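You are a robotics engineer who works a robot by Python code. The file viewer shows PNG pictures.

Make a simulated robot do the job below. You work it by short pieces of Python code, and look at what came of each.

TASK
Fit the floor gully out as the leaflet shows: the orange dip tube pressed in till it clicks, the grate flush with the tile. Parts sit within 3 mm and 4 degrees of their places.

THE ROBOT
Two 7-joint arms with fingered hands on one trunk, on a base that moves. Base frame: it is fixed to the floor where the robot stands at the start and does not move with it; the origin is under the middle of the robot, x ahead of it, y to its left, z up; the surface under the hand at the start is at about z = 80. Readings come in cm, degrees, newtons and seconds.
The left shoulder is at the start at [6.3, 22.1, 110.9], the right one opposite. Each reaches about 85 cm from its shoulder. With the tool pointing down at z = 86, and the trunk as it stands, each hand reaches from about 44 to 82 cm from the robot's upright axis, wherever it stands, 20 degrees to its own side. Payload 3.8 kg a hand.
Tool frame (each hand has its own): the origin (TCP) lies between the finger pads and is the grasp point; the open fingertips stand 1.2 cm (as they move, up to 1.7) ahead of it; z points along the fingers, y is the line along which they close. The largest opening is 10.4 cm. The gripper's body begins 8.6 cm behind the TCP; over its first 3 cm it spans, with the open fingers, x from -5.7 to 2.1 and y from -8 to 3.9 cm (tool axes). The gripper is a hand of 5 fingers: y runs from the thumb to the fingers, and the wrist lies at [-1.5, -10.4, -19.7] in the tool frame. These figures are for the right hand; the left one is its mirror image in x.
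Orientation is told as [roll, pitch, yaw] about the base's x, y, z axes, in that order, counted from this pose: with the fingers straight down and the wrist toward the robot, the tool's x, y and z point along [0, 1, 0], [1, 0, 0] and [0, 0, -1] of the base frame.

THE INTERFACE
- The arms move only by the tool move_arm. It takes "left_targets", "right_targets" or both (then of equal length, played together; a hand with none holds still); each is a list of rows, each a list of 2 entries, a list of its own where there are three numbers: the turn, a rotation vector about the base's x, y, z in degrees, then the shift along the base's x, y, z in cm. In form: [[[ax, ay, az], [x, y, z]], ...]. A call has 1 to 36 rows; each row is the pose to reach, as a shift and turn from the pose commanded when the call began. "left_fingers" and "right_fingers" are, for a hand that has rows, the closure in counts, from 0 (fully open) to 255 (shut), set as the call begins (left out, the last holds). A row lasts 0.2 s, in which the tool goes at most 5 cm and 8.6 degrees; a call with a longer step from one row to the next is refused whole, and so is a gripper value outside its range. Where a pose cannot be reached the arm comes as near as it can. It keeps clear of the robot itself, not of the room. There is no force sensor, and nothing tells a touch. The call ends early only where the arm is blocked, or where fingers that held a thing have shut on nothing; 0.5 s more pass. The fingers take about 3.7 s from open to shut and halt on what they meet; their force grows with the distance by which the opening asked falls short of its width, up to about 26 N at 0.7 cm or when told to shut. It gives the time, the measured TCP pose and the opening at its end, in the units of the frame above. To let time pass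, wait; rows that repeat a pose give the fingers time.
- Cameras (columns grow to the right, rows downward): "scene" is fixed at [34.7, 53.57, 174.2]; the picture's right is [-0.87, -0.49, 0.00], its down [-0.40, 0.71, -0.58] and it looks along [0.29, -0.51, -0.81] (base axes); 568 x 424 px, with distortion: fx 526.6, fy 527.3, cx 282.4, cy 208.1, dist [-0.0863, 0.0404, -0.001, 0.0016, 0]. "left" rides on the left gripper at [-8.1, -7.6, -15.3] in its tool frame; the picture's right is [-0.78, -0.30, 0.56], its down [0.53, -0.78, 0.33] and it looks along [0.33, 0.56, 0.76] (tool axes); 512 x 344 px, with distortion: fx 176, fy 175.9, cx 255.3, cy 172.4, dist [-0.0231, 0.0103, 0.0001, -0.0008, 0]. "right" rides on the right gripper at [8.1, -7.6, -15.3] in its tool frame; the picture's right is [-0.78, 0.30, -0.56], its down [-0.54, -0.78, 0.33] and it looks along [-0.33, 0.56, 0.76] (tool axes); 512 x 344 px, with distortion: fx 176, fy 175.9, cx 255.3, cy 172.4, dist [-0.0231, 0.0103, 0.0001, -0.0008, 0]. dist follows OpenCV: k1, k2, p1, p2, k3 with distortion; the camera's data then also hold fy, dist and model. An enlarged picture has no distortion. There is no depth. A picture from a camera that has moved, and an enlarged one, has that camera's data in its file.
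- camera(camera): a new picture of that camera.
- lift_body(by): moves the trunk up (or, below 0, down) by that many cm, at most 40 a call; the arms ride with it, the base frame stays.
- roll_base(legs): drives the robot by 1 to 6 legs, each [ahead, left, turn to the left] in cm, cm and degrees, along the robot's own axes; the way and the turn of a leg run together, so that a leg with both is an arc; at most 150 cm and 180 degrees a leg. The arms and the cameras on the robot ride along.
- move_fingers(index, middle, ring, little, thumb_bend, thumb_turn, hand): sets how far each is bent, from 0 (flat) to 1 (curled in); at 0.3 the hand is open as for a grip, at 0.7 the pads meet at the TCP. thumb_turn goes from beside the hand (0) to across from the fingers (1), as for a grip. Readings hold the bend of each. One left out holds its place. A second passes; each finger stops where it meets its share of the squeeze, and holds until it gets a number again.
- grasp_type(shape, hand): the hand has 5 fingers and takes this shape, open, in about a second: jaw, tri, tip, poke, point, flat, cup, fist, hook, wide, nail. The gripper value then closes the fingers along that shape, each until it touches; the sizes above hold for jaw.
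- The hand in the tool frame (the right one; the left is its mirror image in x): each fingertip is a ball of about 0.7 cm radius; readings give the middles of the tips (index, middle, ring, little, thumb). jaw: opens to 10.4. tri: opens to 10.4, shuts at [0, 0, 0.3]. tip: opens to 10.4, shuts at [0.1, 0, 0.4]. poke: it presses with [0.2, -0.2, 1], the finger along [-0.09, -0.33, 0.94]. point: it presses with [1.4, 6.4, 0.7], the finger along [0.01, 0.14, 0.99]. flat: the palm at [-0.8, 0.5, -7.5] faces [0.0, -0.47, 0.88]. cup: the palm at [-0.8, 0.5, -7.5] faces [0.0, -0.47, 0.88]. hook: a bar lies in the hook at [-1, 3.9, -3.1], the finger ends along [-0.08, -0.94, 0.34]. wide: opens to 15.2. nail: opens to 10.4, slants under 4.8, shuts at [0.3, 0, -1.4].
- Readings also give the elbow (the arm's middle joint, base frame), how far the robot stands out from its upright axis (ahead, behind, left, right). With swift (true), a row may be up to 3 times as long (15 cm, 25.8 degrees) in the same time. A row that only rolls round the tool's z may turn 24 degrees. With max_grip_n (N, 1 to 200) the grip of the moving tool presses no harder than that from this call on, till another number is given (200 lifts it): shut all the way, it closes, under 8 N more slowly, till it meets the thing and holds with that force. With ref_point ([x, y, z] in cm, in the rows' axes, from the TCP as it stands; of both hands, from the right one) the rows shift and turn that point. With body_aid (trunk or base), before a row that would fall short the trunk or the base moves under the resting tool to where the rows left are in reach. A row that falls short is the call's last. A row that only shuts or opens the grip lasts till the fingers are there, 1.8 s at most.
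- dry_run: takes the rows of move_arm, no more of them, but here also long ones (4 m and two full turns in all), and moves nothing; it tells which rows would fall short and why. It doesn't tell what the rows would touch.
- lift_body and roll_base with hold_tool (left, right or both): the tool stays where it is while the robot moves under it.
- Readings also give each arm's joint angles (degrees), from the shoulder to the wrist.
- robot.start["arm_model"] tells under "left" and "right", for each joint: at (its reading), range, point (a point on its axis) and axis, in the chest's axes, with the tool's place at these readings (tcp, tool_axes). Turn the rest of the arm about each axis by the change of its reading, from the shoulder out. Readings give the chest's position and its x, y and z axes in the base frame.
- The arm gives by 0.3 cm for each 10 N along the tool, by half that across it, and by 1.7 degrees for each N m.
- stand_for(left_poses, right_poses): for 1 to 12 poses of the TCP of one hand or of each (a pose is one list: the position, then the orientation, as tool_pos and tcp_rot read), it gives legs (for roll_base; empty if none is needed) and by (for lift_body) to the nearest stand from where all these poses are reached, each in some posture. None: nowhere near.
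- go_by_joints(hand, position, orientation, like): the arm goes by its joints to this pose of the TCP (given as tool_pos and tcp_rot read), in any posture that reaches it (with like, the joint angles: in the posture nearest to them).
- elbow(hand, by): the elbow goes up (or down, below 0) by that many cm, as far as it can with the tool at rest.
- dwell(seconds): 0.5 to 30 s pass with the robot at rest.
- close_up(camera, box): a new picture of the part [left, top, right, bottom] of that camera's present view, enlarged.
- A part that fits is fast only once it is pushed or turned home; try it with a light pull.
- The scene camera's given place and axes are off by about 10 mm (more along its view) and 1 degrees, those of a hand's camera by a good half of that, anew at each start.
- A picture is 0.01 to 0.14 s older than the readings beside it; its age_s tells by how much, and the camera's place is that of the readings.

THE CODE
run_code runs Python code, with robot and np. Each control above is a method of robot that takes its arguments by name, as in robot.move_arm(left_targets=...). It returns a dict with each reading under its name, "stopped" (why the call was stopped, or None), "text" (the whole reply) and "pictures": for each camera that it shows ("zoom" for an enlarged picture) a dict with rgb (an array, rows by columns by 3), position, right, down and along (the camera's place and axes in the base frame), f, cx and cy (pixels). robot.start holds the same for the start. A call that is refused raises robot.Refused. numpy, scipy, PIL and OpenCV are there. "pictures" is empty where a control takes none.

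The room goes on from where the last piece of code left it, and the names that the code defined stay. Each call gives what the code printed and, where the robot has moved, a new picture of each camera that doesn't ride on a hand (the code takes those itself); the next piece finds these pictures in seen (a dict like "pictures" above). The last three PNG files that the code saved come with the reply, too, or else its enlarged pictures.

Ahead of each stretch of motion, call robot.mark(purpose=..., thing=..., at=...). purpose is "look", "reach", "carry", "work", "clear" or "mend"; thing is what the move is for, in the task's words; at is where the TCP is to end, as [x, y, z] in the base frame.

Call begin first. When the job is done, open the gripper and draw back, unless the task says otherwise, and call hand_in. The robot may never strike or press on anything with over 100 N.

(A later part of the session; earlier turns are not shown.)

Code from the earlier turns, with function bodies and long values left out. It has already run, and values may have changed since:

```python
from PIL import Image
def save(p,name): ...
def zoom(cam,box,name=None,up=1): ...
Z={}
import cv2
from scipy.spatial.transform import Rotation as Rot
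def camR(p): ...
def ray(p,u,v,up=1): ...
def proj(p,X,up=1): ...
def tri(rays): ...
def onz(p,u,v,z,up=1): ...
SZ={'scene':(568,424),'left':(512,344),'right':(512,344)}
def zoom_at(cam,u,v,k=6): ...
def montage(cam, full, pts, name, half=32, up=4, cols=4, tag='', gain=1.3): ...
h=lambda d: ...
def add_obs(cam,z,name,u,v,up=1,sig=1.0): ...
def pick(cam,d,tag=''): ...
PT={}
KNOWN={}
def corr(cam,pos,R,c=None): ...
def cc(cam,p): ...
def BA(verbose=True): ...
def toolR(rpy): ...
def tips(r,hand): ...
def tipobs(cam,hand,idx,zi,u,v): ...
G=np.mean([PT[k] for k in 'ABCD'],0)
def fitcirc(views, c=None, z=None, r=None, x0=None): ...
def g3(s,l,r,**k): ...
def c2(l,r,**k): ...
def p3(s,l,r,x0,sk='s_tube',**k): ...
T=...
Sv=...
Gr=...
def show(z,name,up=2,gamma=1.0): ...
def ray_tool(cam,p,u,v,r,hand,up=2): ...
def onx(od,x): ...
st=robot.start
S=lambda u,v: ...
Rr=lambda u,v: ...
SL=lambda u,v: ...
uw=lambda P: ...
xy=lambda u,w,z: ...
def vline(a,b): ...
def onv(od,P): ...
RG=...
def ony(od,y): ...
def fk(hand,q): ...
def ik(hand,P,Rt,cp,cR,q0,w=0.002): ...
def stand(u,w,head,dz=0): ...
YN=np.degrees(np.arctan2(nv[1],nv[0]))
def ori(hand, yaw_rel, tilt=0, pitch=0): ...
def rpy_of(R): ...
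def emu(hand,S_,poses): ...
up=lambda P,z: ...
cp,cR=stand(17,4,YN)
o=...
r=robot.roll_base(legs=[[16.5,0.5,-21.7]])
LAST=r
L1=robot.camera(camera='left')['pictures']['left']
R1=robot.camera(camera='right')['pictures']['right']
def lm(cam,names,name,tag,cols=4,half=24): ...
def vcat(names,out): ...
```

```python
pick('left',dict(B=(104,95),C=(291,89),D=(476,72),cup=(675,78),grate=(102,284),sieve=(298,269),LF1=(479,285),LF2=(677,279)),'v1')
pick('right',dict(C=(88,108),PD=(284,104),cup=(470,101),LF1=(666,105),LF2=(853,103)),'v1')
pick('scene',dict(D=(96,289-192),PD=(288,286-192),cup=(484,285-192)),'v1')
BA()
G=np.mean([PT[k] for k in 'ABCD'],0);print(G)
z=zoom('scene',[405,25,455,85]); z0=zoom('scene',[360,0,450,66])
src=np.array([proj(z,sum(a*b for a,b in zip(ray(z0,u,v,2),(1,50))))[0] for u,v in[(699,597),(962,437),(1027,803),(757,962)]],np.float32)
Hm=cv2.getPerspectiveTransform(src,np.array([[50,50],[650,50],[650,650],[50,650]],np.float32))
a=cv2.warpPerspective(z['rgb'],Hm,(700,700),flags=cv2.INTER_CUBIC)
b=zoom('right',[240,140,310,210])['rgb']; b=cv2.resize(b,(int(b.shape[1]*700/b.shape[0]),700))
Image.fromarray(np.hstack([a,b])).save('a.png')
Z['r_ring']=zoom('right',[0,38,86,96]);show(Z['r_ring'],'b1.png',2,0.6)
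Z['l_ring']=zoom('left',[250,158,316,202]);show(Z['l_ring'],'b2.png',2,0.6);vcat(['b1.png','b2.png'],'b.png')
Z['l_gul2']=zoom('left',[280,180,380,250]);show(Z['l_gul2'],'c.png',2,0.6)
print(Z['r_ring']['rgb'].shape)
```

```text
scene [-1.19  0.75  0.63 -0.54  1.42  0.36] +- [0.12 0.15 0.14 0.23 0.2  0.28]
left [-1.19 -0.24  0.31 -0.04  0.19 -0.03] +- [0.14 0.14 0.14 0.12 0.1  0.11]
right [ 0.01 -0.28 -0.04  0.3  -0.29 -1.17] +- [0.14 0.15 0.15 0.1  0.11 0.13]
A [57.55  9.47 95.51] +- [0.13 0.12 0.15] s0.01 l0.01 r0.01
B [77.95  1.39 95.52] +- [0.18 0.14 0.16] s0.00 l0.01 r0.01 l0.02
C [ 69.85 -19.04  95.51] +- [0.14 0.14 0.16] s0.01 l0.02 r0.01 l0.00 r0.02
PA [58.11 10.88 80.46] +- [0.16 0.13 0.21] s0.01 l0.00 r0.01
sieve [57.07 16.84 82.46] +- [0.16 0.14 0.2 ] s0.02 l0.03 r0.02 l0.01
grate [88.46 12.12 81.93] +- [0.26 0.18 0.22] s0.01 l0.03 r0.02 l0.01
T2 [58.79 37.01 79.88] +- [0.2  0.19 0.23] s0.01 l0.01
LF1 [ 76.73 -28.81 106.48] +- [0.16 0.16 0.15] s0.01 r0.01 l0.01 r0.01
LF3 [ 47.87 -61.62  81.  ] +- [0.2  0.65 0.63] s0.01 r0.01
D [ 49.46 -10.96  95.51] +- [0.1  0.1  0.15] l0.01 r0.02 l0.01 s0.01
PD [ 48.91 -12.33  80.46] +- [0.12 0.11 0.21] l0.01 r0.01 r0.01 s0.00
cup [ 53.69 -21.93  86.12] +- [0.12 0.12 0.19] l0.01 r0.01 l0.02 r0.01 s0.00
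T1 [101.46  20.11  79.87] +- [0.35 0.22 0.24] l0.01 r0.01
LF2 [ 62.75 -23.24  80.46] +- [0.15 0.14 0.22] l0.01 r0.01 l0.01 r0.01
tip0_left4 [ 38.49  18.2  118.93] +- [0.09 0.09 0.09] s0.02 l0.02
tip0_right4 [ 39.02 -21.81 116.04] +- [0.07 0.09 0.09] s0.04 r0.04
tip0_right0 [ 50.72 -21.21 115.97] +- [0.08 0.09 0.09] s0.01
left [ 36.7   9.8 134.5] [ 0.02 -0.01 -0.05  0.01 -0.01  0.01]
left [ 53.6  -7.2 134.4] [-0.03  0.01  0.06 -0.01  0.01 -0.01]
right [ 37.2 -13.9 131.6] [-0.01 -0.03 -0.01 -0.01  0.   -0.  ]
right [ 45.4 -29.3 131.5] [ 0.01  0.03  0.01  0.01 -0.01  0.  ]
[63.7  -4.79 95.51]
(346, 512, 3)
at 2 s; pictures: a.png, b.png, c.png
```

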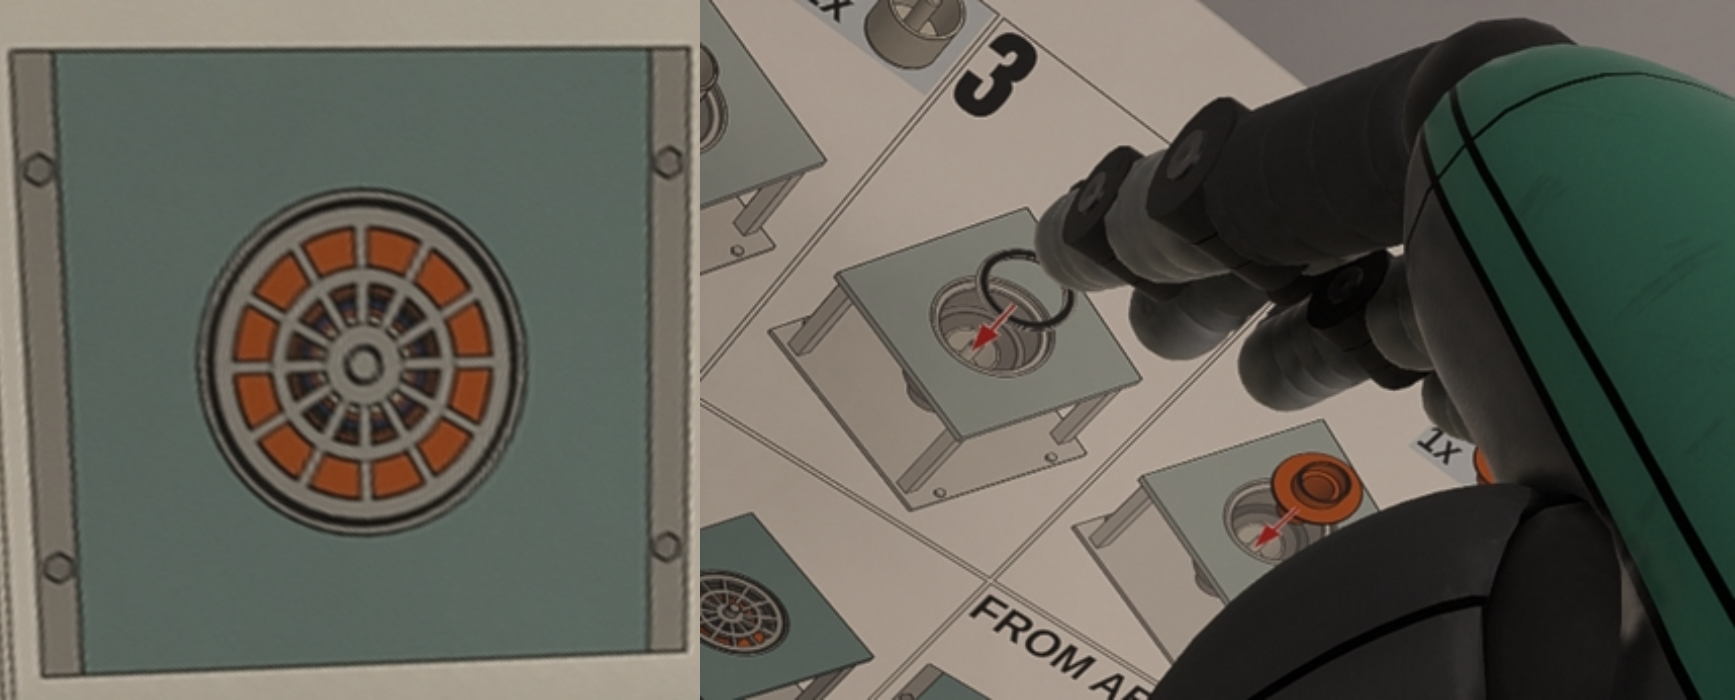

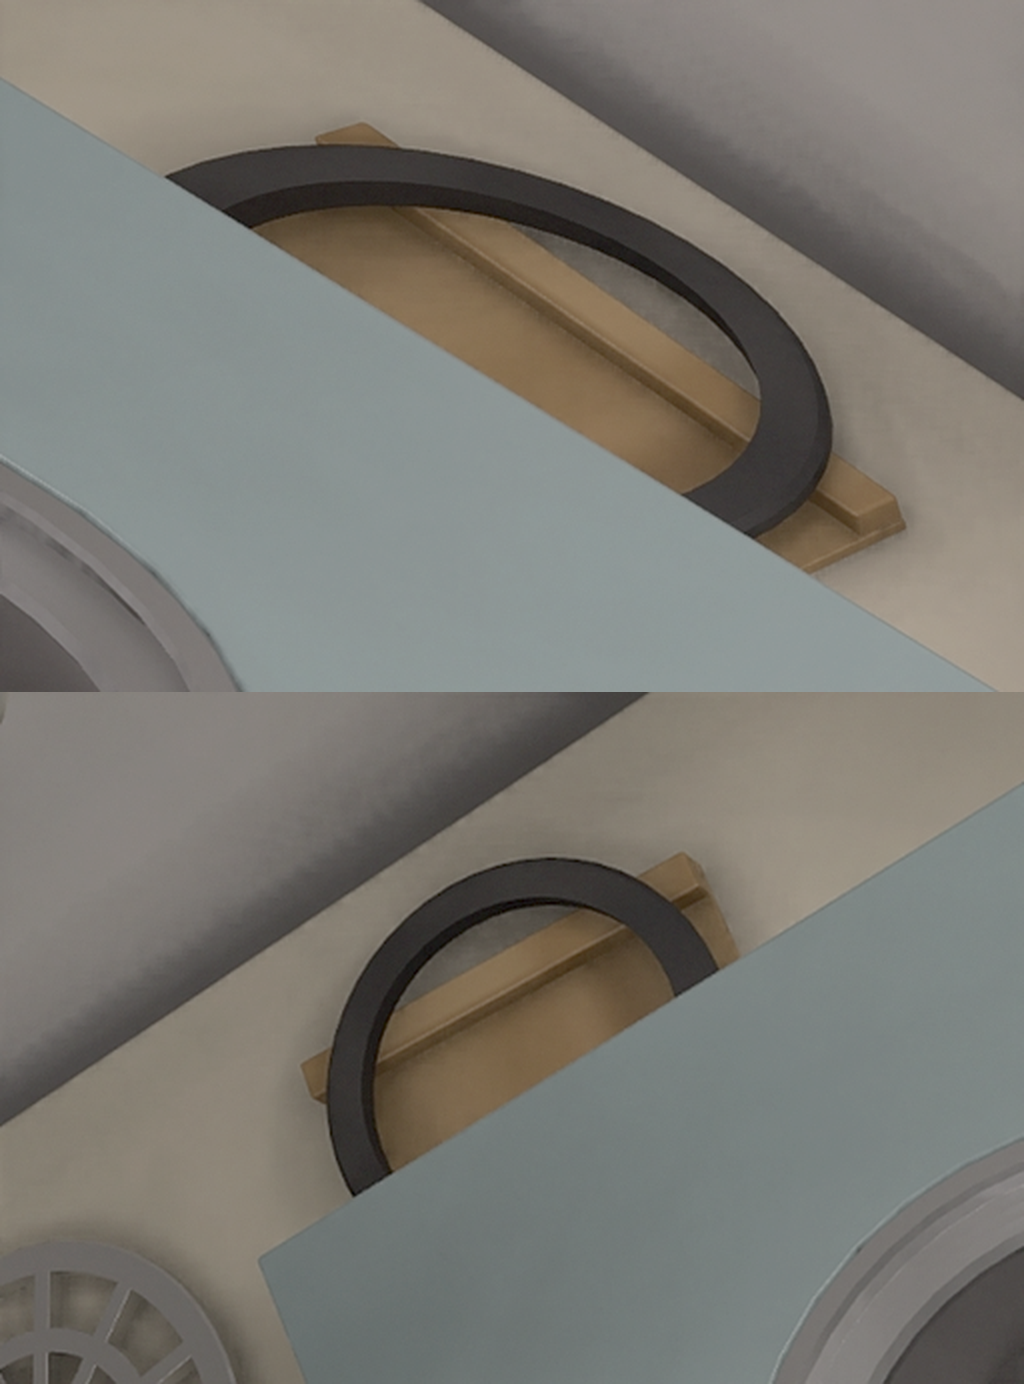

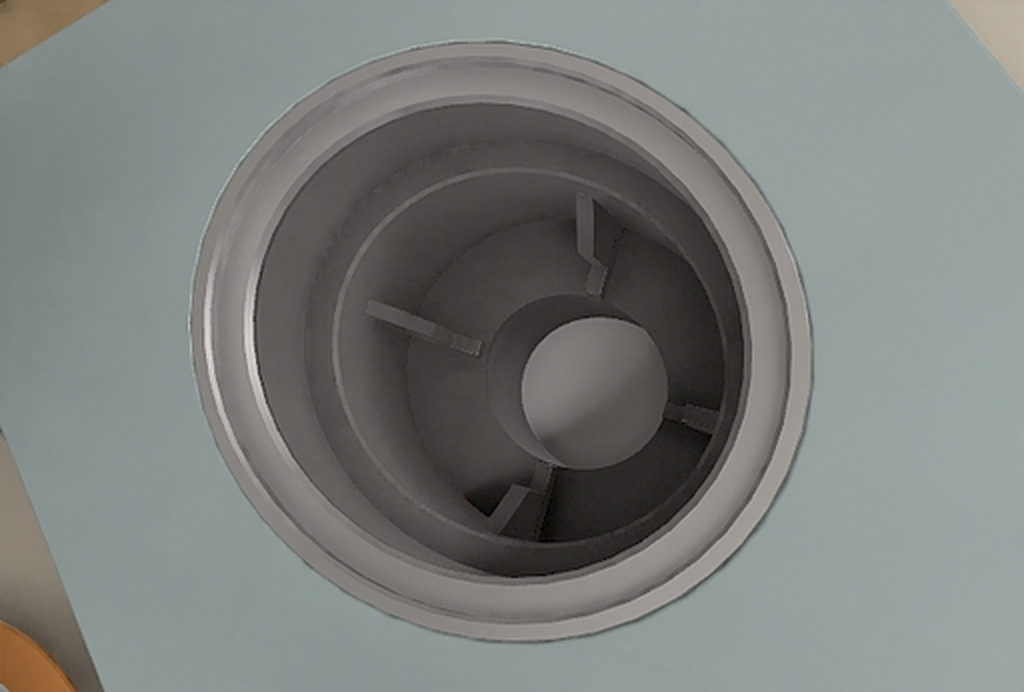

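```python
from scipy.spatial.transform import Slerp
CMD={h_:(np.array(LAST[h_+'_tool_pos']),toolR(LAST[h_+'_tcp_rot'])) for h_ in('left','right')}
def brief(r,hands=('left','right')):
    global LAST; LAST=r
    print('t',r['clock'],'stopped',r['stopped'])
    for h_ in hands:
        print(h_,'pos',r[h_+'_tool_pos'],'err',np.array(r[h_+'_tool_pos'])-CMD[h_][0],'rot',r[h_+'_tcp_rot'],'cmd',rpy_of(CMD[h_][1]),'open',r[h_+'_opening'],r[h_+'_shape'],'bend',r[h_+'_bend'])
        print('   tips',r[h_+'_fingertips'],'q',r[h_+'_joint angles'],'elbow uw',uw(np.array(r[h_+'_elbow'])))
    known=set(robot.start)
    ex={k:v for k,v in r.items() if k not in known}
    if ex: print(ex)
def path(hand,wps,v=3.5,vend=None,w=7.0,rad=4.0,n=None):
    P=[CMD[hand][0]]+[np.array(p,float) for p,_ in wps]; Rs=[CMD[hand][1]]
    for _,R in wps: Rs.append(Rs[-1] if R is None else R)
    Rs=Rot.from_matrix(np.array(Rs))
    L=[max(np.linalg.norm(P[i+1]-P[i]),np.degrees((Rs[i+1]*Rs[i].inv()).magnitude())*v/w,1e-3) for i in range(len(P)-1)]
    s=np.concatenate([[0],np.cumsum(L)]); sl=Slerp(s,Rs); P=np.array(P)
    def lin(x): return np.concatenate([[np.interp(x,s,P[:,k]) for k in range(3)],(sl(np.clip(x,0,s[-1]))*Rs[0].inv()).as_rotvec(degrees=True)])
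    def at(x):
        for i in range(1,len(s)-1):
            a=min(rad,L[i-1]/2,L[i]/2)
            if abs(x-s[i])<a:
                t=(x-s[i]+a)/(2*a); return (1-t)**2*lin(s[i]-a)+2*t*(1-t)*lin(s[i])+t*t*lin(s[i]+a)
        return lin(x)
    def prof(n):
        k=np.arange(n)+.5; sp=np.minimum(1,np.minimum(k/2.0,(n-k)/3.0)); return sp
    if n is None:
        n=1
        while prof(n).sum()*v<s[-1]: n+=1
    sp=prof(n); X=np.cumsum(sp)/sp.sum()*s[-1]
    return [[at(x)[3:].round(3).tolist(),(at(x)[:3]-P[0]).round(3).tolist()] for x in X]
def run(rows,**k):
    r=robot.move_arm(**{h_+'_targets':v for h_,v in rows.items()},**k)
    for h_,v in rows.items():
        if r['stopped']: CMD[h_]=(np.array(r[h_+'_tool_pos']),toolR(r[h_+'_tcp_rot']))
        else: CMD[h_]=(CMD[h_][0]+np.array(v[-1][1]),Rot.from_rotvec(v[-1][0],degrees=True).as_matrix()@CMD[h_][1])
    brief(r,tuple(rows))
    if r['stopped']: print(r['text'])
    return r
def go(hand,wps,fingers=None,grip=None,**k):
    kw={}
    if fingers is not None: kw[hand+'_fingers']=int(fingers)
    if grip is not None: kw['max_grip_n']=grip
    return run({hand:path(hand,wps,**k)},**kw)
def mark(p,t,P): robot.mark(purpose=p,thing=t,at=[round(float(x),2) for x in P])
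OR=ori('right',30,10)
mark('reach','grey trap cup',up(PT['cup'],85.8))
r=robot.grasp_type(shape='tip',hand='right');brief(r,['right'])
P=up(PT['cup'],101)
r=robot.go_by_joints(hand='right',position=P.tolist(),orientation=rpy_of(OR).tolist(),like=[97,42,-69,134,65,-93,54]);CMD['right']=(P,OR);brief(r)
def look(cam,P,width,name=None,gamma=0.7,upf=2):
    # enlarged picture round P, about width cm wide
    full=robot.camera(camera=cam)['pictures'][cam]; q=cc(cam,full)
    u,v=proj(q,P)[0]; d=(np.array(P)-q['position'])@q['along']
    z=zoom_at(cam,u,v,max(1.0,SZ[cam][0]/(width*q['f']/d)))
    if name: show(z,name,upf,gamma)
    return z
def full(cam,name):
    p=robot.camera(camera=cam)['pictures'][cam]; show(p,name,2,0.8); return p
Z['s_tip']=look('scene',P+[0,0,5],26,'a.png');Z['l_tip']=look('left',P+[0,0,4],30,'b.png');Z['r_tip']=full('right','c.png')
```

```text
t 3.3 stopped None
right pos [49.33, -39.64, 116.3] err [-0.17  0.06  0.04] rot [0.0, -0.1, -21.8] cmd [  0.    0.  -21.8] open 9.77 tip bend [0.31, 0.9, 0.92, 0.92, 0.3, 0.97]
   tips [[-0.02, 5.84, 0.23], [-0.88, -0.3, -4.29], [-2.51, -0.79, -5.05], [-3.65, -0.91, -5.53], [0.06, -5.93, 0.24]] q [4.9, 125.5, 40.6, 116.6, 110.0, -72.4, 47.4] elbow uw [ 25.89 -41.45 129.11]
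t 7.0 stopped None
left pos [63.93, -2.28, 119.24] err [ 0.25 -0.14  0.03] rot [0.0, 0.0, -21.8] cmd [  0.    0.1 -21.8] open 10.37 jaw bend [0.3, 0.3, 0.3, 0.3, 0.3, 0.97]
   tips [[-0.56, 5.75, 0.3], [1.12, 5.91, 0.4], [2.8, 5.98, 0.03], [4.24, 5.72, -1.93], [0.07, -5.84, 0.15]] q [110.7, 48.2, -48.0, 112.5, 80.5, -115.7, 55.5] elbow uw [ 42.67  45.91 116.56]
right pos [53.64, -22.0, 100.96] err [-0.05 -0.07 -0.04] rot [-9.8, 0.1, 8.5] cmd [-10.   -0.    8.4] open 9.77 tip bend [0.31, 0.93, 0.95, 0.96, 0.3, 0.97]
   tips [[-0.02, 5.84, 0.23], [-0.97, -0.32, -4.64], [-2.48, -0.82, -5.58], [-3.6, -0.79, -6.18], [0.02, -6.0, 0.21]] q [97.0, 39.9, -67.0, 130.7, 65.0, -94.5, 51.0] elbow uw [ 46.1  -35.53 110.52]
at 8 s; pictures: scene, a.png, b.png, c.png
```

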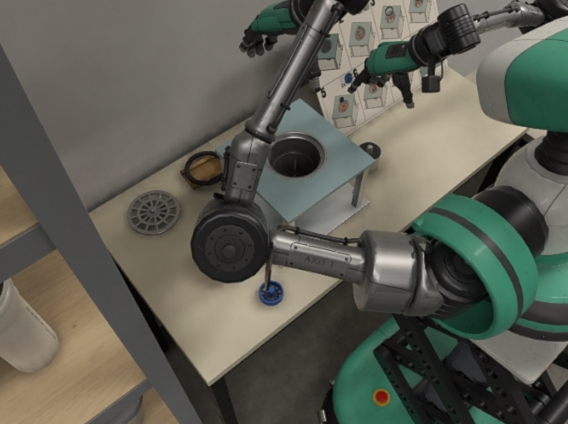

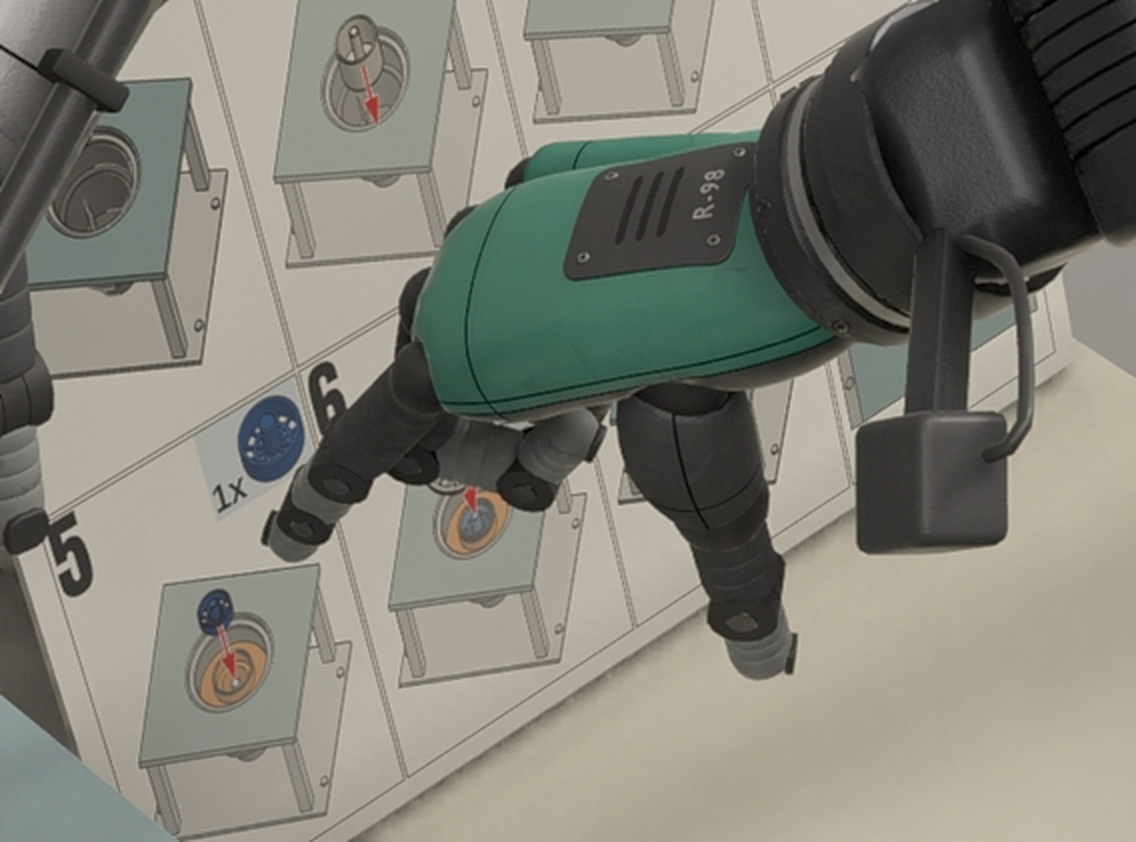

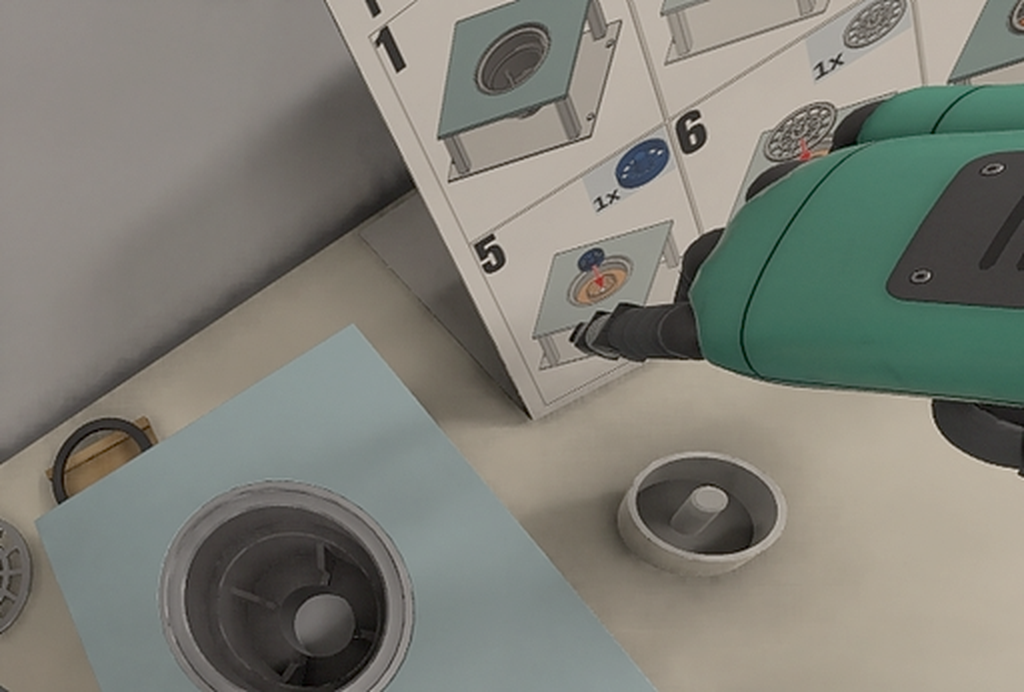

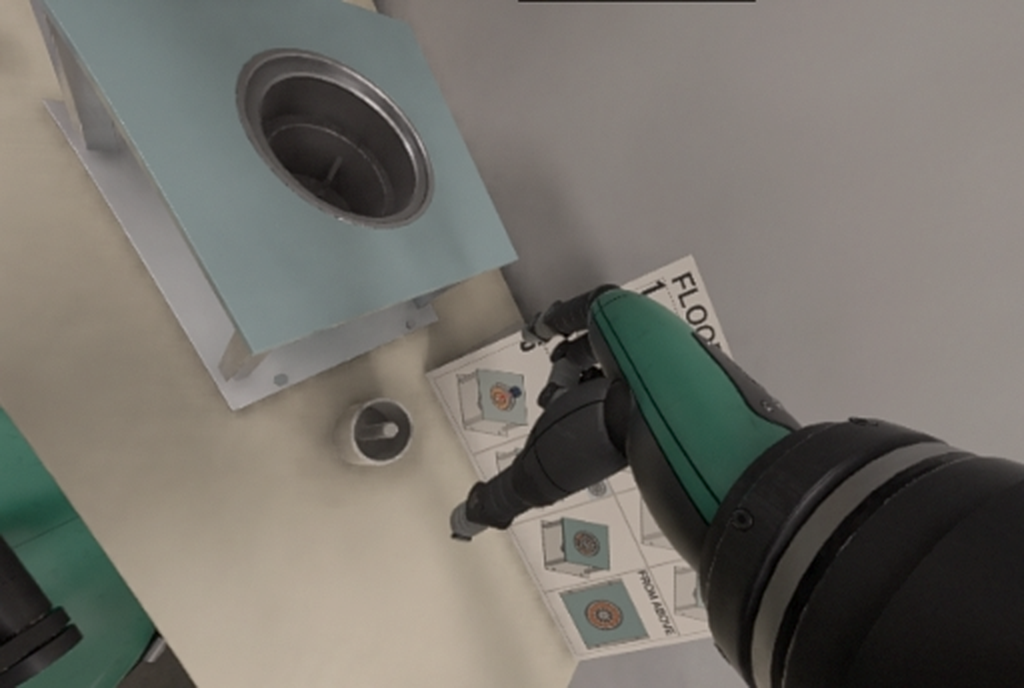

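```python
lm('right',['C','D','PD','PA','cup','LF1','LF2'],'a.png','v2')
RG,e=fitcirc([('scene',Z['s_ring2'],2,[(573,223),(277,470),(540,661),(350,603),(700,245)]),('right',Z['r_ring'],2,[(370,181),(228,208),(550,208),(700,285),(761,400),(690,491)]),('left',Z['l_ring'],2,[(550,897-692),(362,1100-692),(675,994-692)])],x0=[84,-3,81,4]);print(RG,e,uw(RG[:3]))
OL=ori('left',-85,8)
P=up(PT['cup'],85.45)-OR@np.array([0.05,0,0.55])
rl=path('left',[(up(RG,103),OL)],w=7.5)
rr=path('right',[(P+[0,0,3],OR)],n=len(rl))
print(len(rl),robot.dry_run(left_targets=rl,right_targets=rr)['text'])
mark('reach','grey trap cup',P)
r=run({'left':rl,'right':rr},right_fingers=195)
look('scene',P+[0,0,3],16,'b.png');look('right',P+[0,0,1],12,'c.png')
```

```text
[84.69 -2.9  81.47  3.91] 0.041 [79.82 28.48 81.47]
14 every row is in reach
left fingertips at the last pose, as now bent (base frame): [[82.5, -8.4, 102.6], [84.1, -9.0, 102.8], [85.7, -9.6, 103.4], [86.9, -9.6, 105.5], [86.4, 2.6, 102.8]]
right fingertips at the last pose, as now bent (base frame): [[59.4, -21.1, 88.8], [53.4, -22.0, 93.8], [53.1, -23.5, 94.9], [53.2, -24.4, 95.7], [47.7, -22.8, 88.8]]
t 14.5 stopped None
left pos [84.77, -3.03, 102.88] err [ 0.08 -0.13 -0.12] rot [7.9, -0.2, -106.6] cmd [   8.     0.  -106.6] open 10.37 jaw bend [0.3, 0.3, 0.3, 0.3, 0.3, 0.97]
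   tips [[-0.56, 5.75, 0.3], [1.12, 5.91, 0.4], [2.8, 5.98, 0.03], [4.24, 5.72, -1.93], [0.07, -5.84, 0.15]] q [96.2, 36.3, -54.1, 51.3, 99.0, -94.3, -70.2] elbow uw [ 47.24  40.8  110.7 ]
right pos [53.66, -21.98, 89.03] err [-0.02 -0.1   0.03] rot [-9.7, 0.2, 8.5] cmd [-10.   -0.    8.4] open 2.44 tip bend [0.61, 0.93, 0.95, 0.96, 0.61, 1.0]
   tips [[0.15, 1.92, 0.41], [-0.84, -0.4, -4.74], [-2.54, -0.75, -5.5], [-3.6, -0.79, -6.18], [0.01, -1.98, 0.31]] q [83.5, 43.4, -79.2, 133.7, 44.7, -84.6, 54.1] elbow uw [ 44.16 -36.69 105.2 ]
{"left joints allow a turn about the tool's z of": [20.0, -210.0], "right joints allow a turn about the tool's z of": [110.0, -220.0]}
at 15 s; pictures: scene, a.png, b.png, c.png
```

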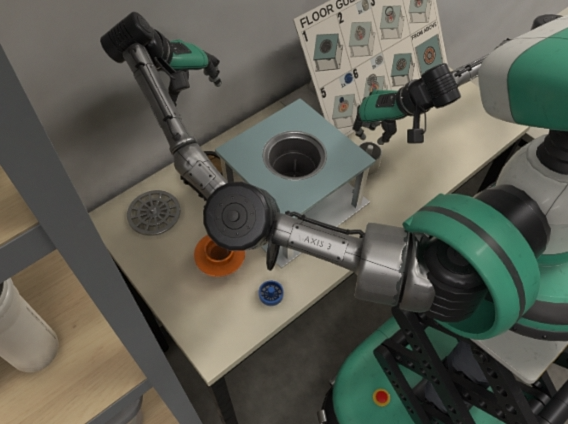

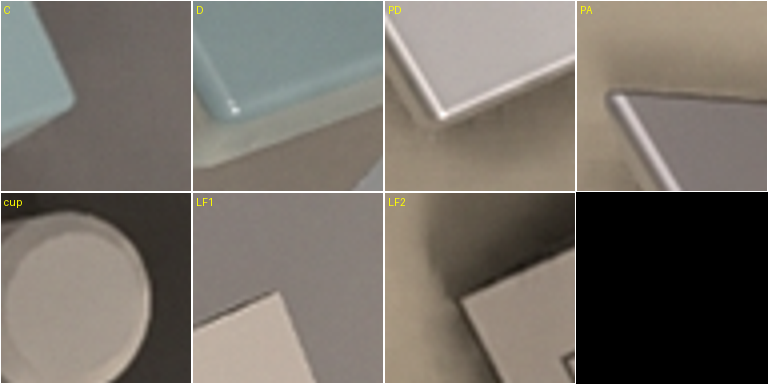

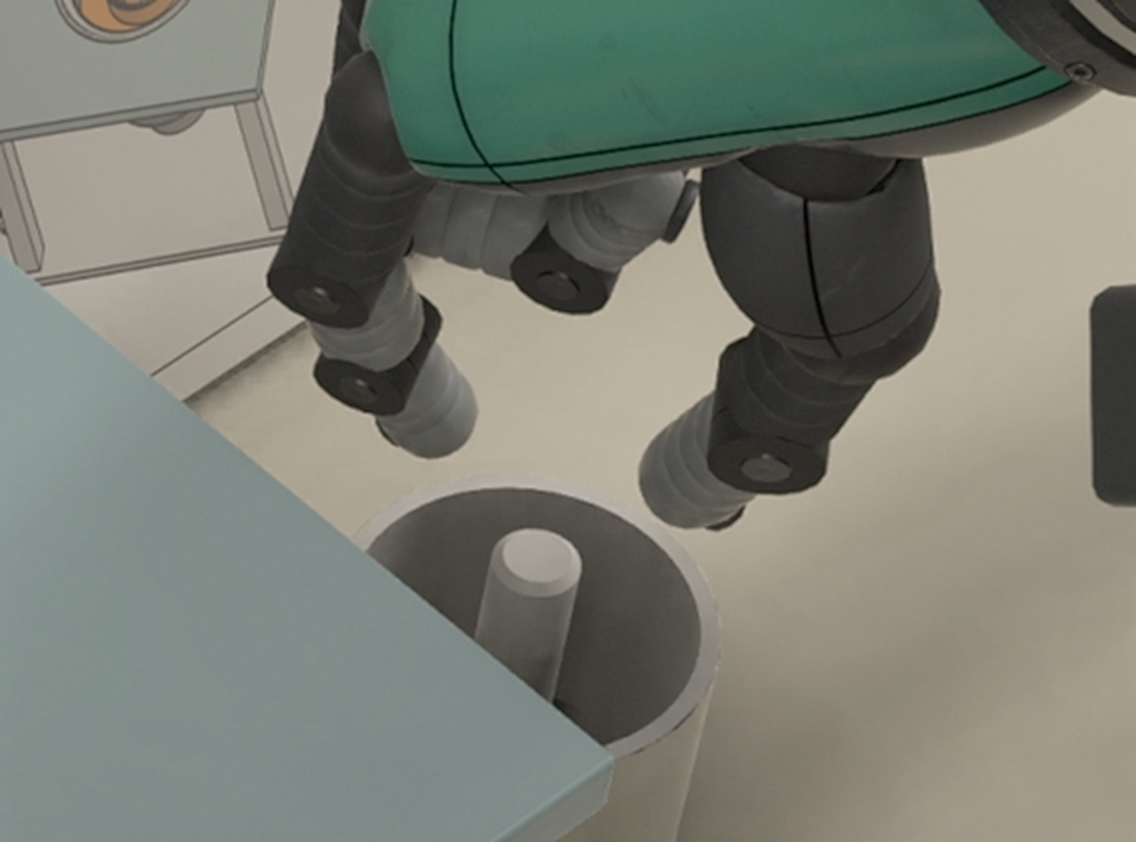

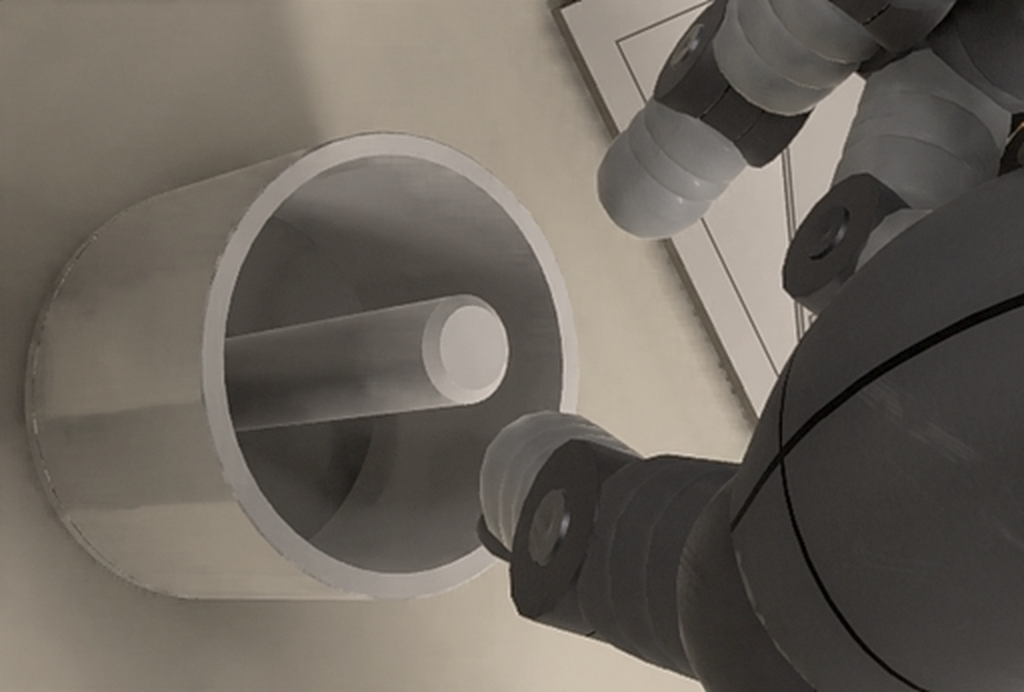

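```python
pick('right',dict(C=(75,101),D=(229,121),PD=(441,119),PA=(612,94),cup=(75,306),LF1=(279,293),LF2=(461,299)),'v2')
zs=look('scene',P+[0,0,3],16);zr=look('right',P+[0,0,1],12)
tp=tips(LAST,'right')
print(tri([ray(cc('scene',zs),432,412,2),ray(cc('right',zr),652,185,2)]),tp[0])
print(tri([ray(cc('scene',zs),692,478,2),ray(cc('right',zr),540,470,2)]),tp[4])
print(tri([ray(cc('scene',zs),537,556,2),ray(cc('right',zr),473,348,2)]),PT['cup'])
for n,a,b in[('iDIP',(358,387),(690,42)),('tIP',(766,467),(546,527)),('mDIP',(558,283),(826,232))]:
    print(n,tri([ray_tool('scene',zs,*a,LAST,'right'),ray_tool('right',zr,*b,LAST,'right')]))
print('iPIP',onx(ray_tool('scene',zs,317,295,LAST,'right'),1.45))
add_obs('right',zr,'cup',473,348,2)
KNOWN['tip1_r0']=(tp[0],0.1);KNOWN['tip1_r4']=(tp[4],0.1)
add_obs('scene',zs,'tip1_r0',432,412,2,2);add_obs('right',zr,'tip1_r0',652,185,2,2);add_obs('scene',zs,'tip1_r4',692,478,2,2);add_obs('right',zr,'tip1_r4',540,470,2,2)
lm('left',['A','B','C','D','LF1'],'a.png','v3',cols=5,half=28)
full('left','b.png');print(LAST['robot x, y, heading'],LAST['chest position'])
```

```text
(array([ 55.55, -21.53,  88.61]), [0.02, 0.02]) [ 55.55 -21.62  88.59]
(array([ 51.65, -21.63,  89.16]), [0.0, 0.0]) [ 51.71 -22.31  88.73]
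(array([ 53.69, -21.85,  86.2 ]), [0.03, 0.03]) [ 53.69 -21.93  86.12]
iDIP (array([ 1.11,  2.9 , -1.09]), [0.01, 0.01])
tIP (array([ 1.13, -2.95, -1.78]), [0.01, 0.01])
mDIP (array([-0.  ,  0.49, -3.17]), [0.0, 0.0])
iPIP [ 1.45  3.58 -3.57]
[15.85, -2.64, -21.8] [17.96, -3.29, 111.8]
at 15 s; pictures: a.png, b.png
```

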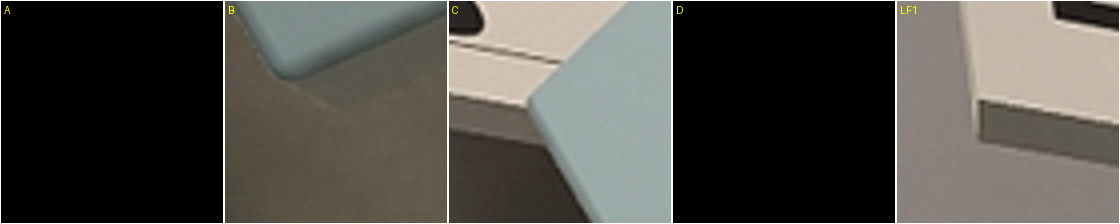

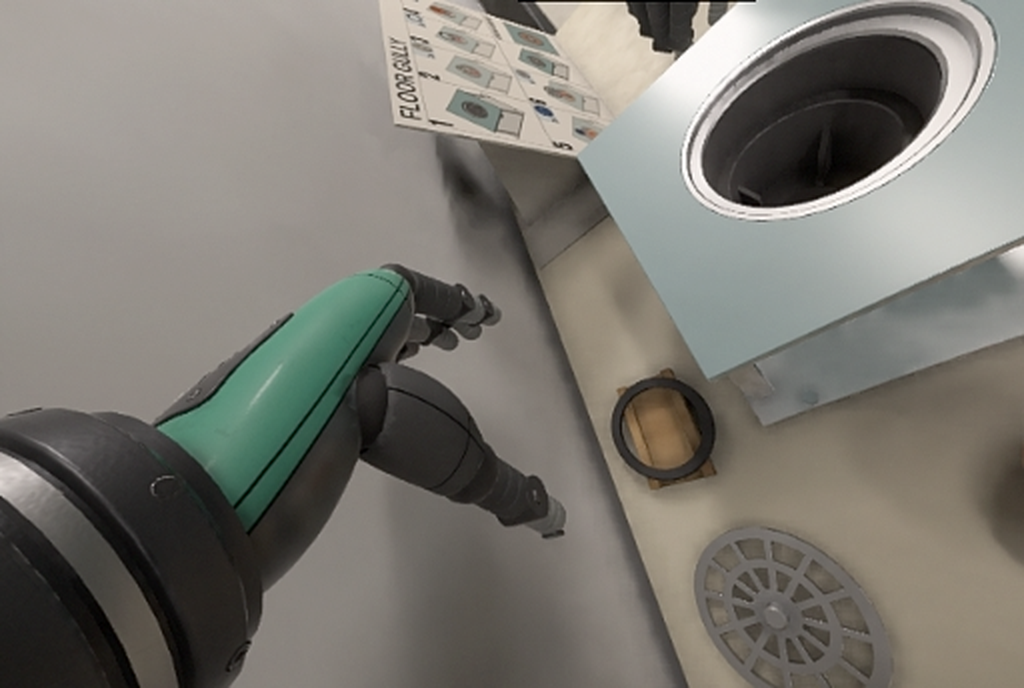

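```python
pick('left',dict(B=(286,78),C=(529,102),LF1=(978,99)),'v3')
lm('left',['grate'],'a.png','v3',cols=1,half=90)
Z['l_ring2']=look('left',RG[:3],17,'b.png',0.6)
```

```text
at 15 s; pictures: a.png, b.png
```

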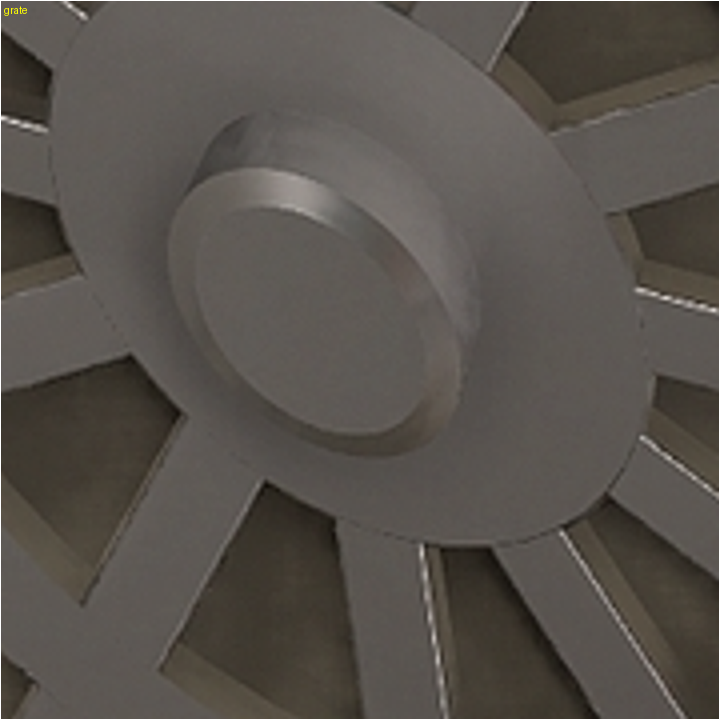

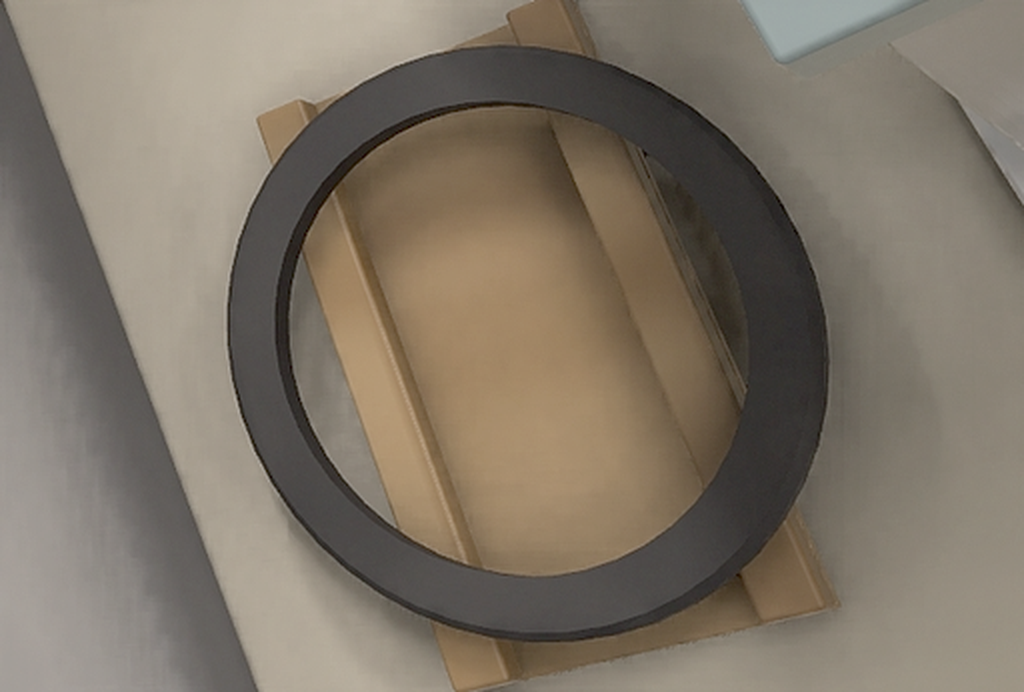

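```python
pick('left',dict(grate=(310,322)),'v3')
BA()
G=np.mean([PT[k] for k in 'ABCD'],0);print(G,np.linalg.norm(PT['A']-PT['B']))
```

```text
scene [-1.14  0.8   0.66 -0.5   1.39  0.64] +- [0.1  0.1  0.1  0.19 0.18 0.18]
left [-1.16 -0.19  0.35  0.1   0.14 -0.01] +- [0.1  0.09 0.11 0.08 0.07 0.09]
right [-0.03 -0.27  0.02  0.37 -0.19 -1.07] +- [0.11 0.1  0.1  0.07 0.07 0.1 ]
A [57.51  9.3  95.52] +- [0.06 0.06 0.1 ] s0.00 l0.01 r0.01
B [77.85  1.22 95.53] +- [0.06 0.06 0.1 ] s0.01 l0.01 r0.02 l0.02 l0.01
C [ 69.75 -19.16  95.52] +- [0.05 0.05 0.1 ] s0.01 l0.02 r0.01 l0.01 r0.02 r0.01 l0.01
PA [58.06 10.71 80.51] +- [0.07 0.07 0.12] s0.01 l0.00 r0.01 r0.00
sieve [57.03 16.65 82.5 ] +- [0.07 0.07 0.12] s0.02 l0.04 r0.02 l0.02
grate [88.35 11.91 81.98] +- [0.1  0.09 0.13] s0.01 l0.03 r0.02 l0.01 l0.01
T2 [58.76 36.77 79.93] +- [0.11 0.1  0.15] s0.01 l0.01
LF1 [ 76.61 -28.92 106.49] +- [0.07 0.06 0.1 ] s0.00 r0.02 l0.02 r0.01 r0.01 l0.02
LF3 [ 47.76 -61.44  81.24] +- [0.13 0.48 0.46] s0.01 r0.01
D [ 49.41 -11.08  95.52] +- [0.04 0.05 0.1 ] l0.01 r0.00 l0.01 s0.02 r0.03
PD [ 48.86 -12.45  80.51] +- [0.05 0.06 0.11] l0.01 r0.01 r0.01 s0.01 r0.01
cup [ 53.62 -22.03  86.18] +- [0.05 0.06 0.11] l0.01 r0.01 l0.01 r0.01 s0.01 r0.02 r0.02
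T1 [101.31  19.87  79.93] +- [0.17 0.12 0.16] l0.01 r0.01
LF2 [ 62.66 -23.34  80.53] +- [0.07 0.06 0.13] l0.00 r0.01 l0.00 r0.00 r0.01
tip0_left4 [ 38.49  18.1  118.91] +- [0.07 0.09 0.09] s0.03 l0.07
tip0_right4 [ 39.   -21.84 116.05] +- [0.06 0.08 0.09] s0.06 r0.06
tip0_right0 [ 50.68 -21.23 115.97] +- [0.07 0.09 0.08] s0.03
tip1_r0 [ 55.5  -21.67  88.6 ] +- [0.06 0.07 0.08] s0.01 r0.03
tip1_r4 [ 51.74 -22.16  88.7 ] +- [0.06 0.09 0.09] s0.05 r0.12
left [ 36.7   9.8 134.5] [ 0.03 -0.02 -0.05 -0.   -0.01  0.01]
left [ 53.6  -7.2 134.4] [-0.03 -0.02  0.06 -0.01  0.   -0.02]
left [ 77.2   7.2 116.9] [-0.01  0.04  0.01  0.01  0.01  0.01]
right [ 37.2 -13.9 131.6] [-0.01 -0.05 -0.03 -0.02  0.   -0.02]
right [ 44.4 -12.5 114.7] [ 0.04  0.11  0.04  0.05 -0.04  0.05]
right [ 44.7 -12.6 102.8] [-0.06 -0.03 -0.   -0.01  0.04 -0.01]
right [ 45.4 -29.3 131.5] [ 0.03 -0.02 -0.01 -0.   -0.01 -0.01]
[63.63 -4.93 95.52] 21.889097446406915
at 15 s; pictures: none, as the robot has not moved
```

```python
P=up(PT['cup'],85.55)-OR@np.array([0.08,0,0.35])+[0.02,0.06,0]
mark('reach','grey trap cup',P)
go('right',[(P,OR)],v=1.6)
def grip(hand,val,N=None):
    kw={hand+'_fingers':int(val)}
    if N: kw['max_grip_n']=N
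    return run({hand:[[[0,0,0],[0,0,0]]]},**kw)
grip('right',255,9)
zs=look('scene',P+[0,0,1],14,'a.png');zr=look('right',P,12,'b.png')
```

```text
t 15.9 stopped None
right pos [53.69, -21.98, 85.77] err [ 0.05  0.01 -0.14] rot [-9.7, 0.2, 8.5] cmd [-10.   -0.    8.4] open 2.44 tip bend [0.61, 0.93, 0.95, 0.96, 0.61, 1.0]
   tips [[0.15, 1.92, 0.41], [-0.84, -0.4, -4.74], [-2.54, -0.75, -5.5], [-3.6, -0.79, -6.18], [0.01, -1.98, 0.31]] q [80.1, 43.8, -82.1, 132.9, 39.2, -82.0, 54.7] elbow uw [ 43.65 -36.79 103.34]
{"right joints allow a turn about the tool's z of": [110.0, -230.0]}
t 17.5 stopped None
right pos [53.7, -21.98, 85.8] err [ 0.06  0.01 -0.11] rot [-9.7, 0.1, 8.5] cmd [-10.   -0.    8.4] open 0.98 tip bend [0.67, 0.96, 0.99, 1.0, 0.66, 1.0]
   tips [[0.12, 1.09, 0.32], [-0.91, -0.35, -5.2], [-2.33, -0.66, -6.03], [-3.63, -0.68, -6.72], [0.05, -1.17, 0.2]] q [80.1, 43.9, -82.1, 133.0, 39.2, -82.0, 54.7] elbow uw [ 43.43 -36.89 103.37]
{"right joints allow a turn about the tool's z of": [110.0, -230.0]}
at 17 s; pictures: scene, a.png, b.png
```

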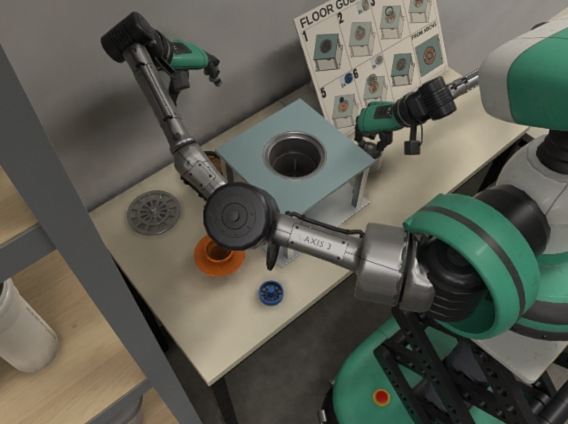

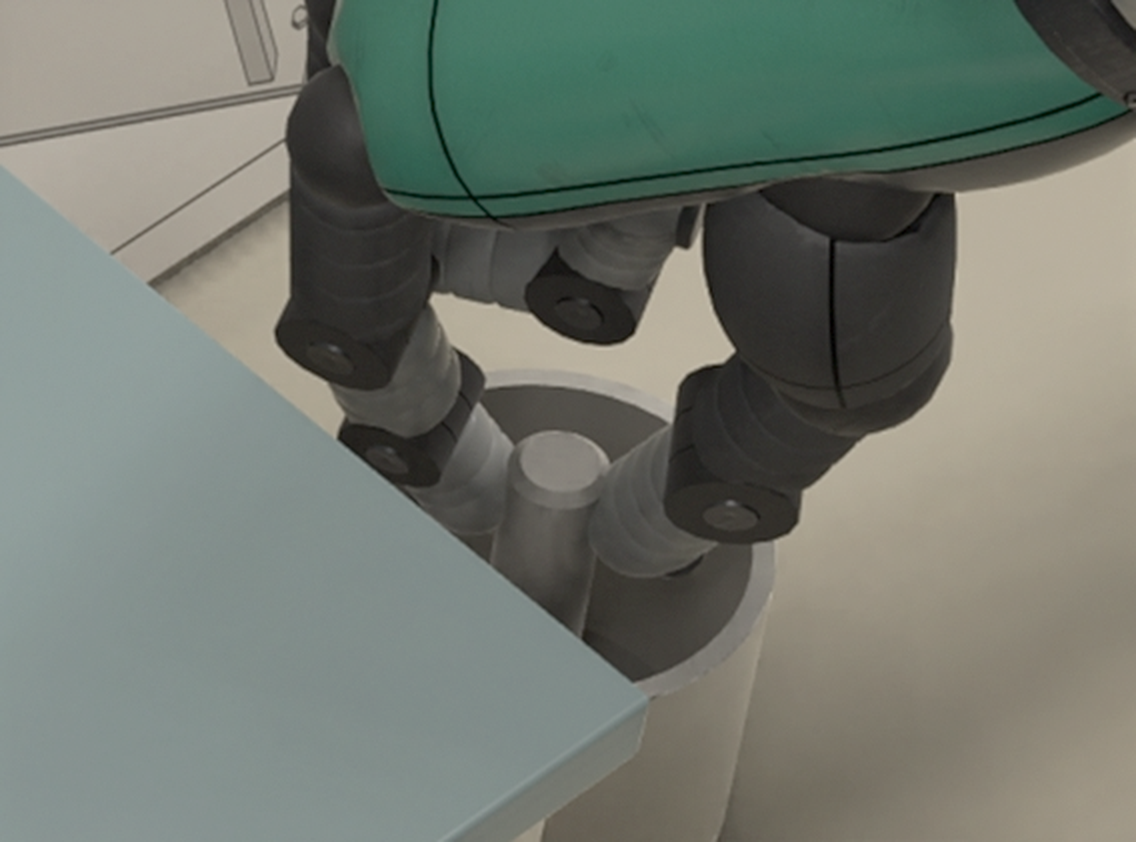

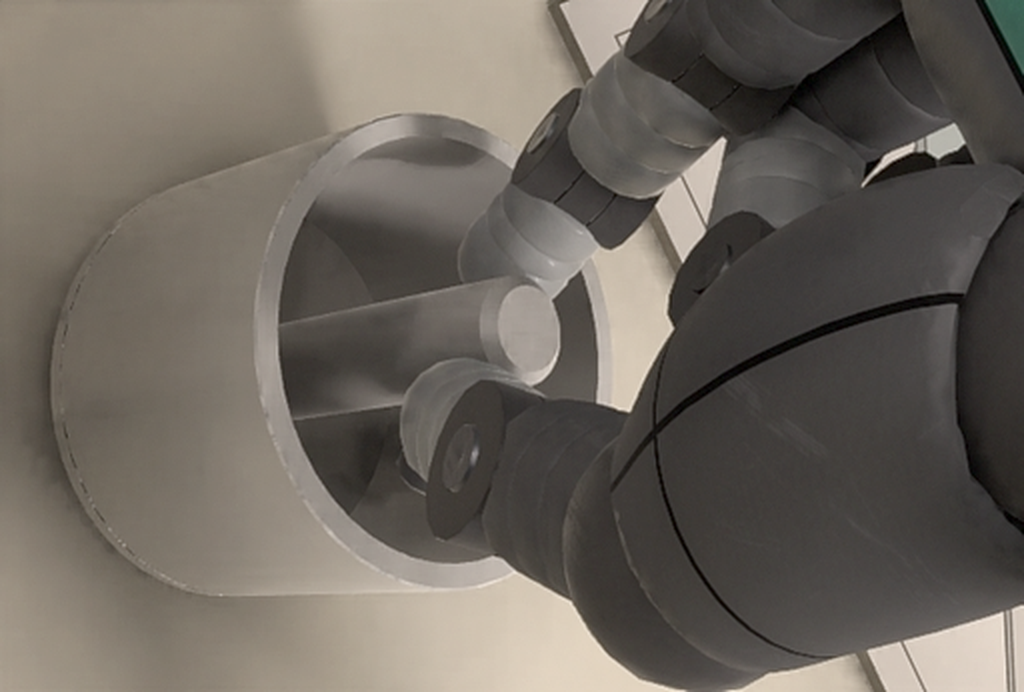

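```python
offc=np.array(LAST['right_tool_pos'])-PT['cup'];print(offc)
PG=up(G+offc,91.45)
mark('carry','grey trap cup',PG)
go('right',[(up(CMD['right'][0],104.5),OR),(up(PG,104.5),OR),(up(PG,101.5),OR)],v=3.2)
C0=up(G,100.5)
zs=look('scene',C0-[0,0,2],17,'a.png');zr=look('right',C0-[0,0,2],17,'b.png')
```

```text
[ 0.08  0.05 -0.38]
t 20.1 stopped stopped in row 11 (right hand): the held thing left the tool; the commanded pose is now the measured one
right pos [58.44, -14.01, 104.57] err [0. 0. 0.] rot [-9.7, 0.2, 8.5] cmd [-9.7  0.2  8.5] open 0.02 tip bend [0.69, 0.94, 0.96, 0.97, 0.7, 1.0]
   tips [[0.25, 0.24, 0.43], [-0.92, -0.26, -4.9], [-2.53, -0.66, -5.74], [-3.66, -0.81, -6.33], [0.0, -0.74, 0.32]] q [103.6, 19.8, -69.1, 114.4, 64.3, -98.4, 54.3] elbow uw [ 50.34 -25.98 113.2 ]
{"right joints allow a turn about the tool's z of": [130.0, -160.0], 'stopped in row 11 (right hand)': 'the held thing left the tool; the commanded pose is now the measured one'}
clock: 20.1
left_tool_pos: [84.8, -3.19, 102.91]
left_tcp_rot: [7.9, -0.1, -106.6]
left_opening: 10.37
left_shape: jaw
left_bend: [0.3, 0.3, 0.3, 0.3, 0.3, 0.97]
left_fingertips: [[-0.56, 5.75, 0.3], [1.12, 5.91, 0.4], [2.8, 5.98, 0.03], [4.24, 5.72, -1.93], [0.07, -5.84, 0.15]]
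left_joint angles: [97.6, 36.9, -56.3, 51.6, 100.8, -93.8, -69.9]
left_elbow: [58.65, 20.84, 110.95]
right_tool_pos: [58.44, -14.01, 104.57]
right_tcp_rot: [-9.7, 0.2, 8.5]
right_opening: 0.02
right_shape: tip
right_bend: [0.69, 0.94, 0.96, 0.97, 0.7, 1.0]
right_fingertips: [[0.25, 0.24, 0.43], [-0.92, -0.26, -4.9], [-2.53, -0.66, -5.74], [-3.66, -0.81, -6.33], [0.0, -0.74, 0.32]]
right_joint angles: [103.6, 19.8, -69.1, 114.4, 64.3, -98.4, 54.3]
right_elbow: [37.24, -42.69, 113.2]
right joints allow a turn about the tool's z of: [130.0, -160.0]
trunk travel left (down, up): [-18.9, 26.7]
robot x, y, heading: [15.85, -2.64, -21.8]
stands out: [69.5, 36.4, 44.5, 35.6]
chest position: [18.04, -3.5, 111.47]
chest axes: [[0.9121, -0.3652, -0.1863], [0.3718, 0.9283, 0.0004], [0.1728, -0.0697, 0.9825]]
stopped in row 11 (right hand): the held thing left the tool; the commanded pose is now the measured one
at 21 s; pictures: scene, a.png, b.png
```

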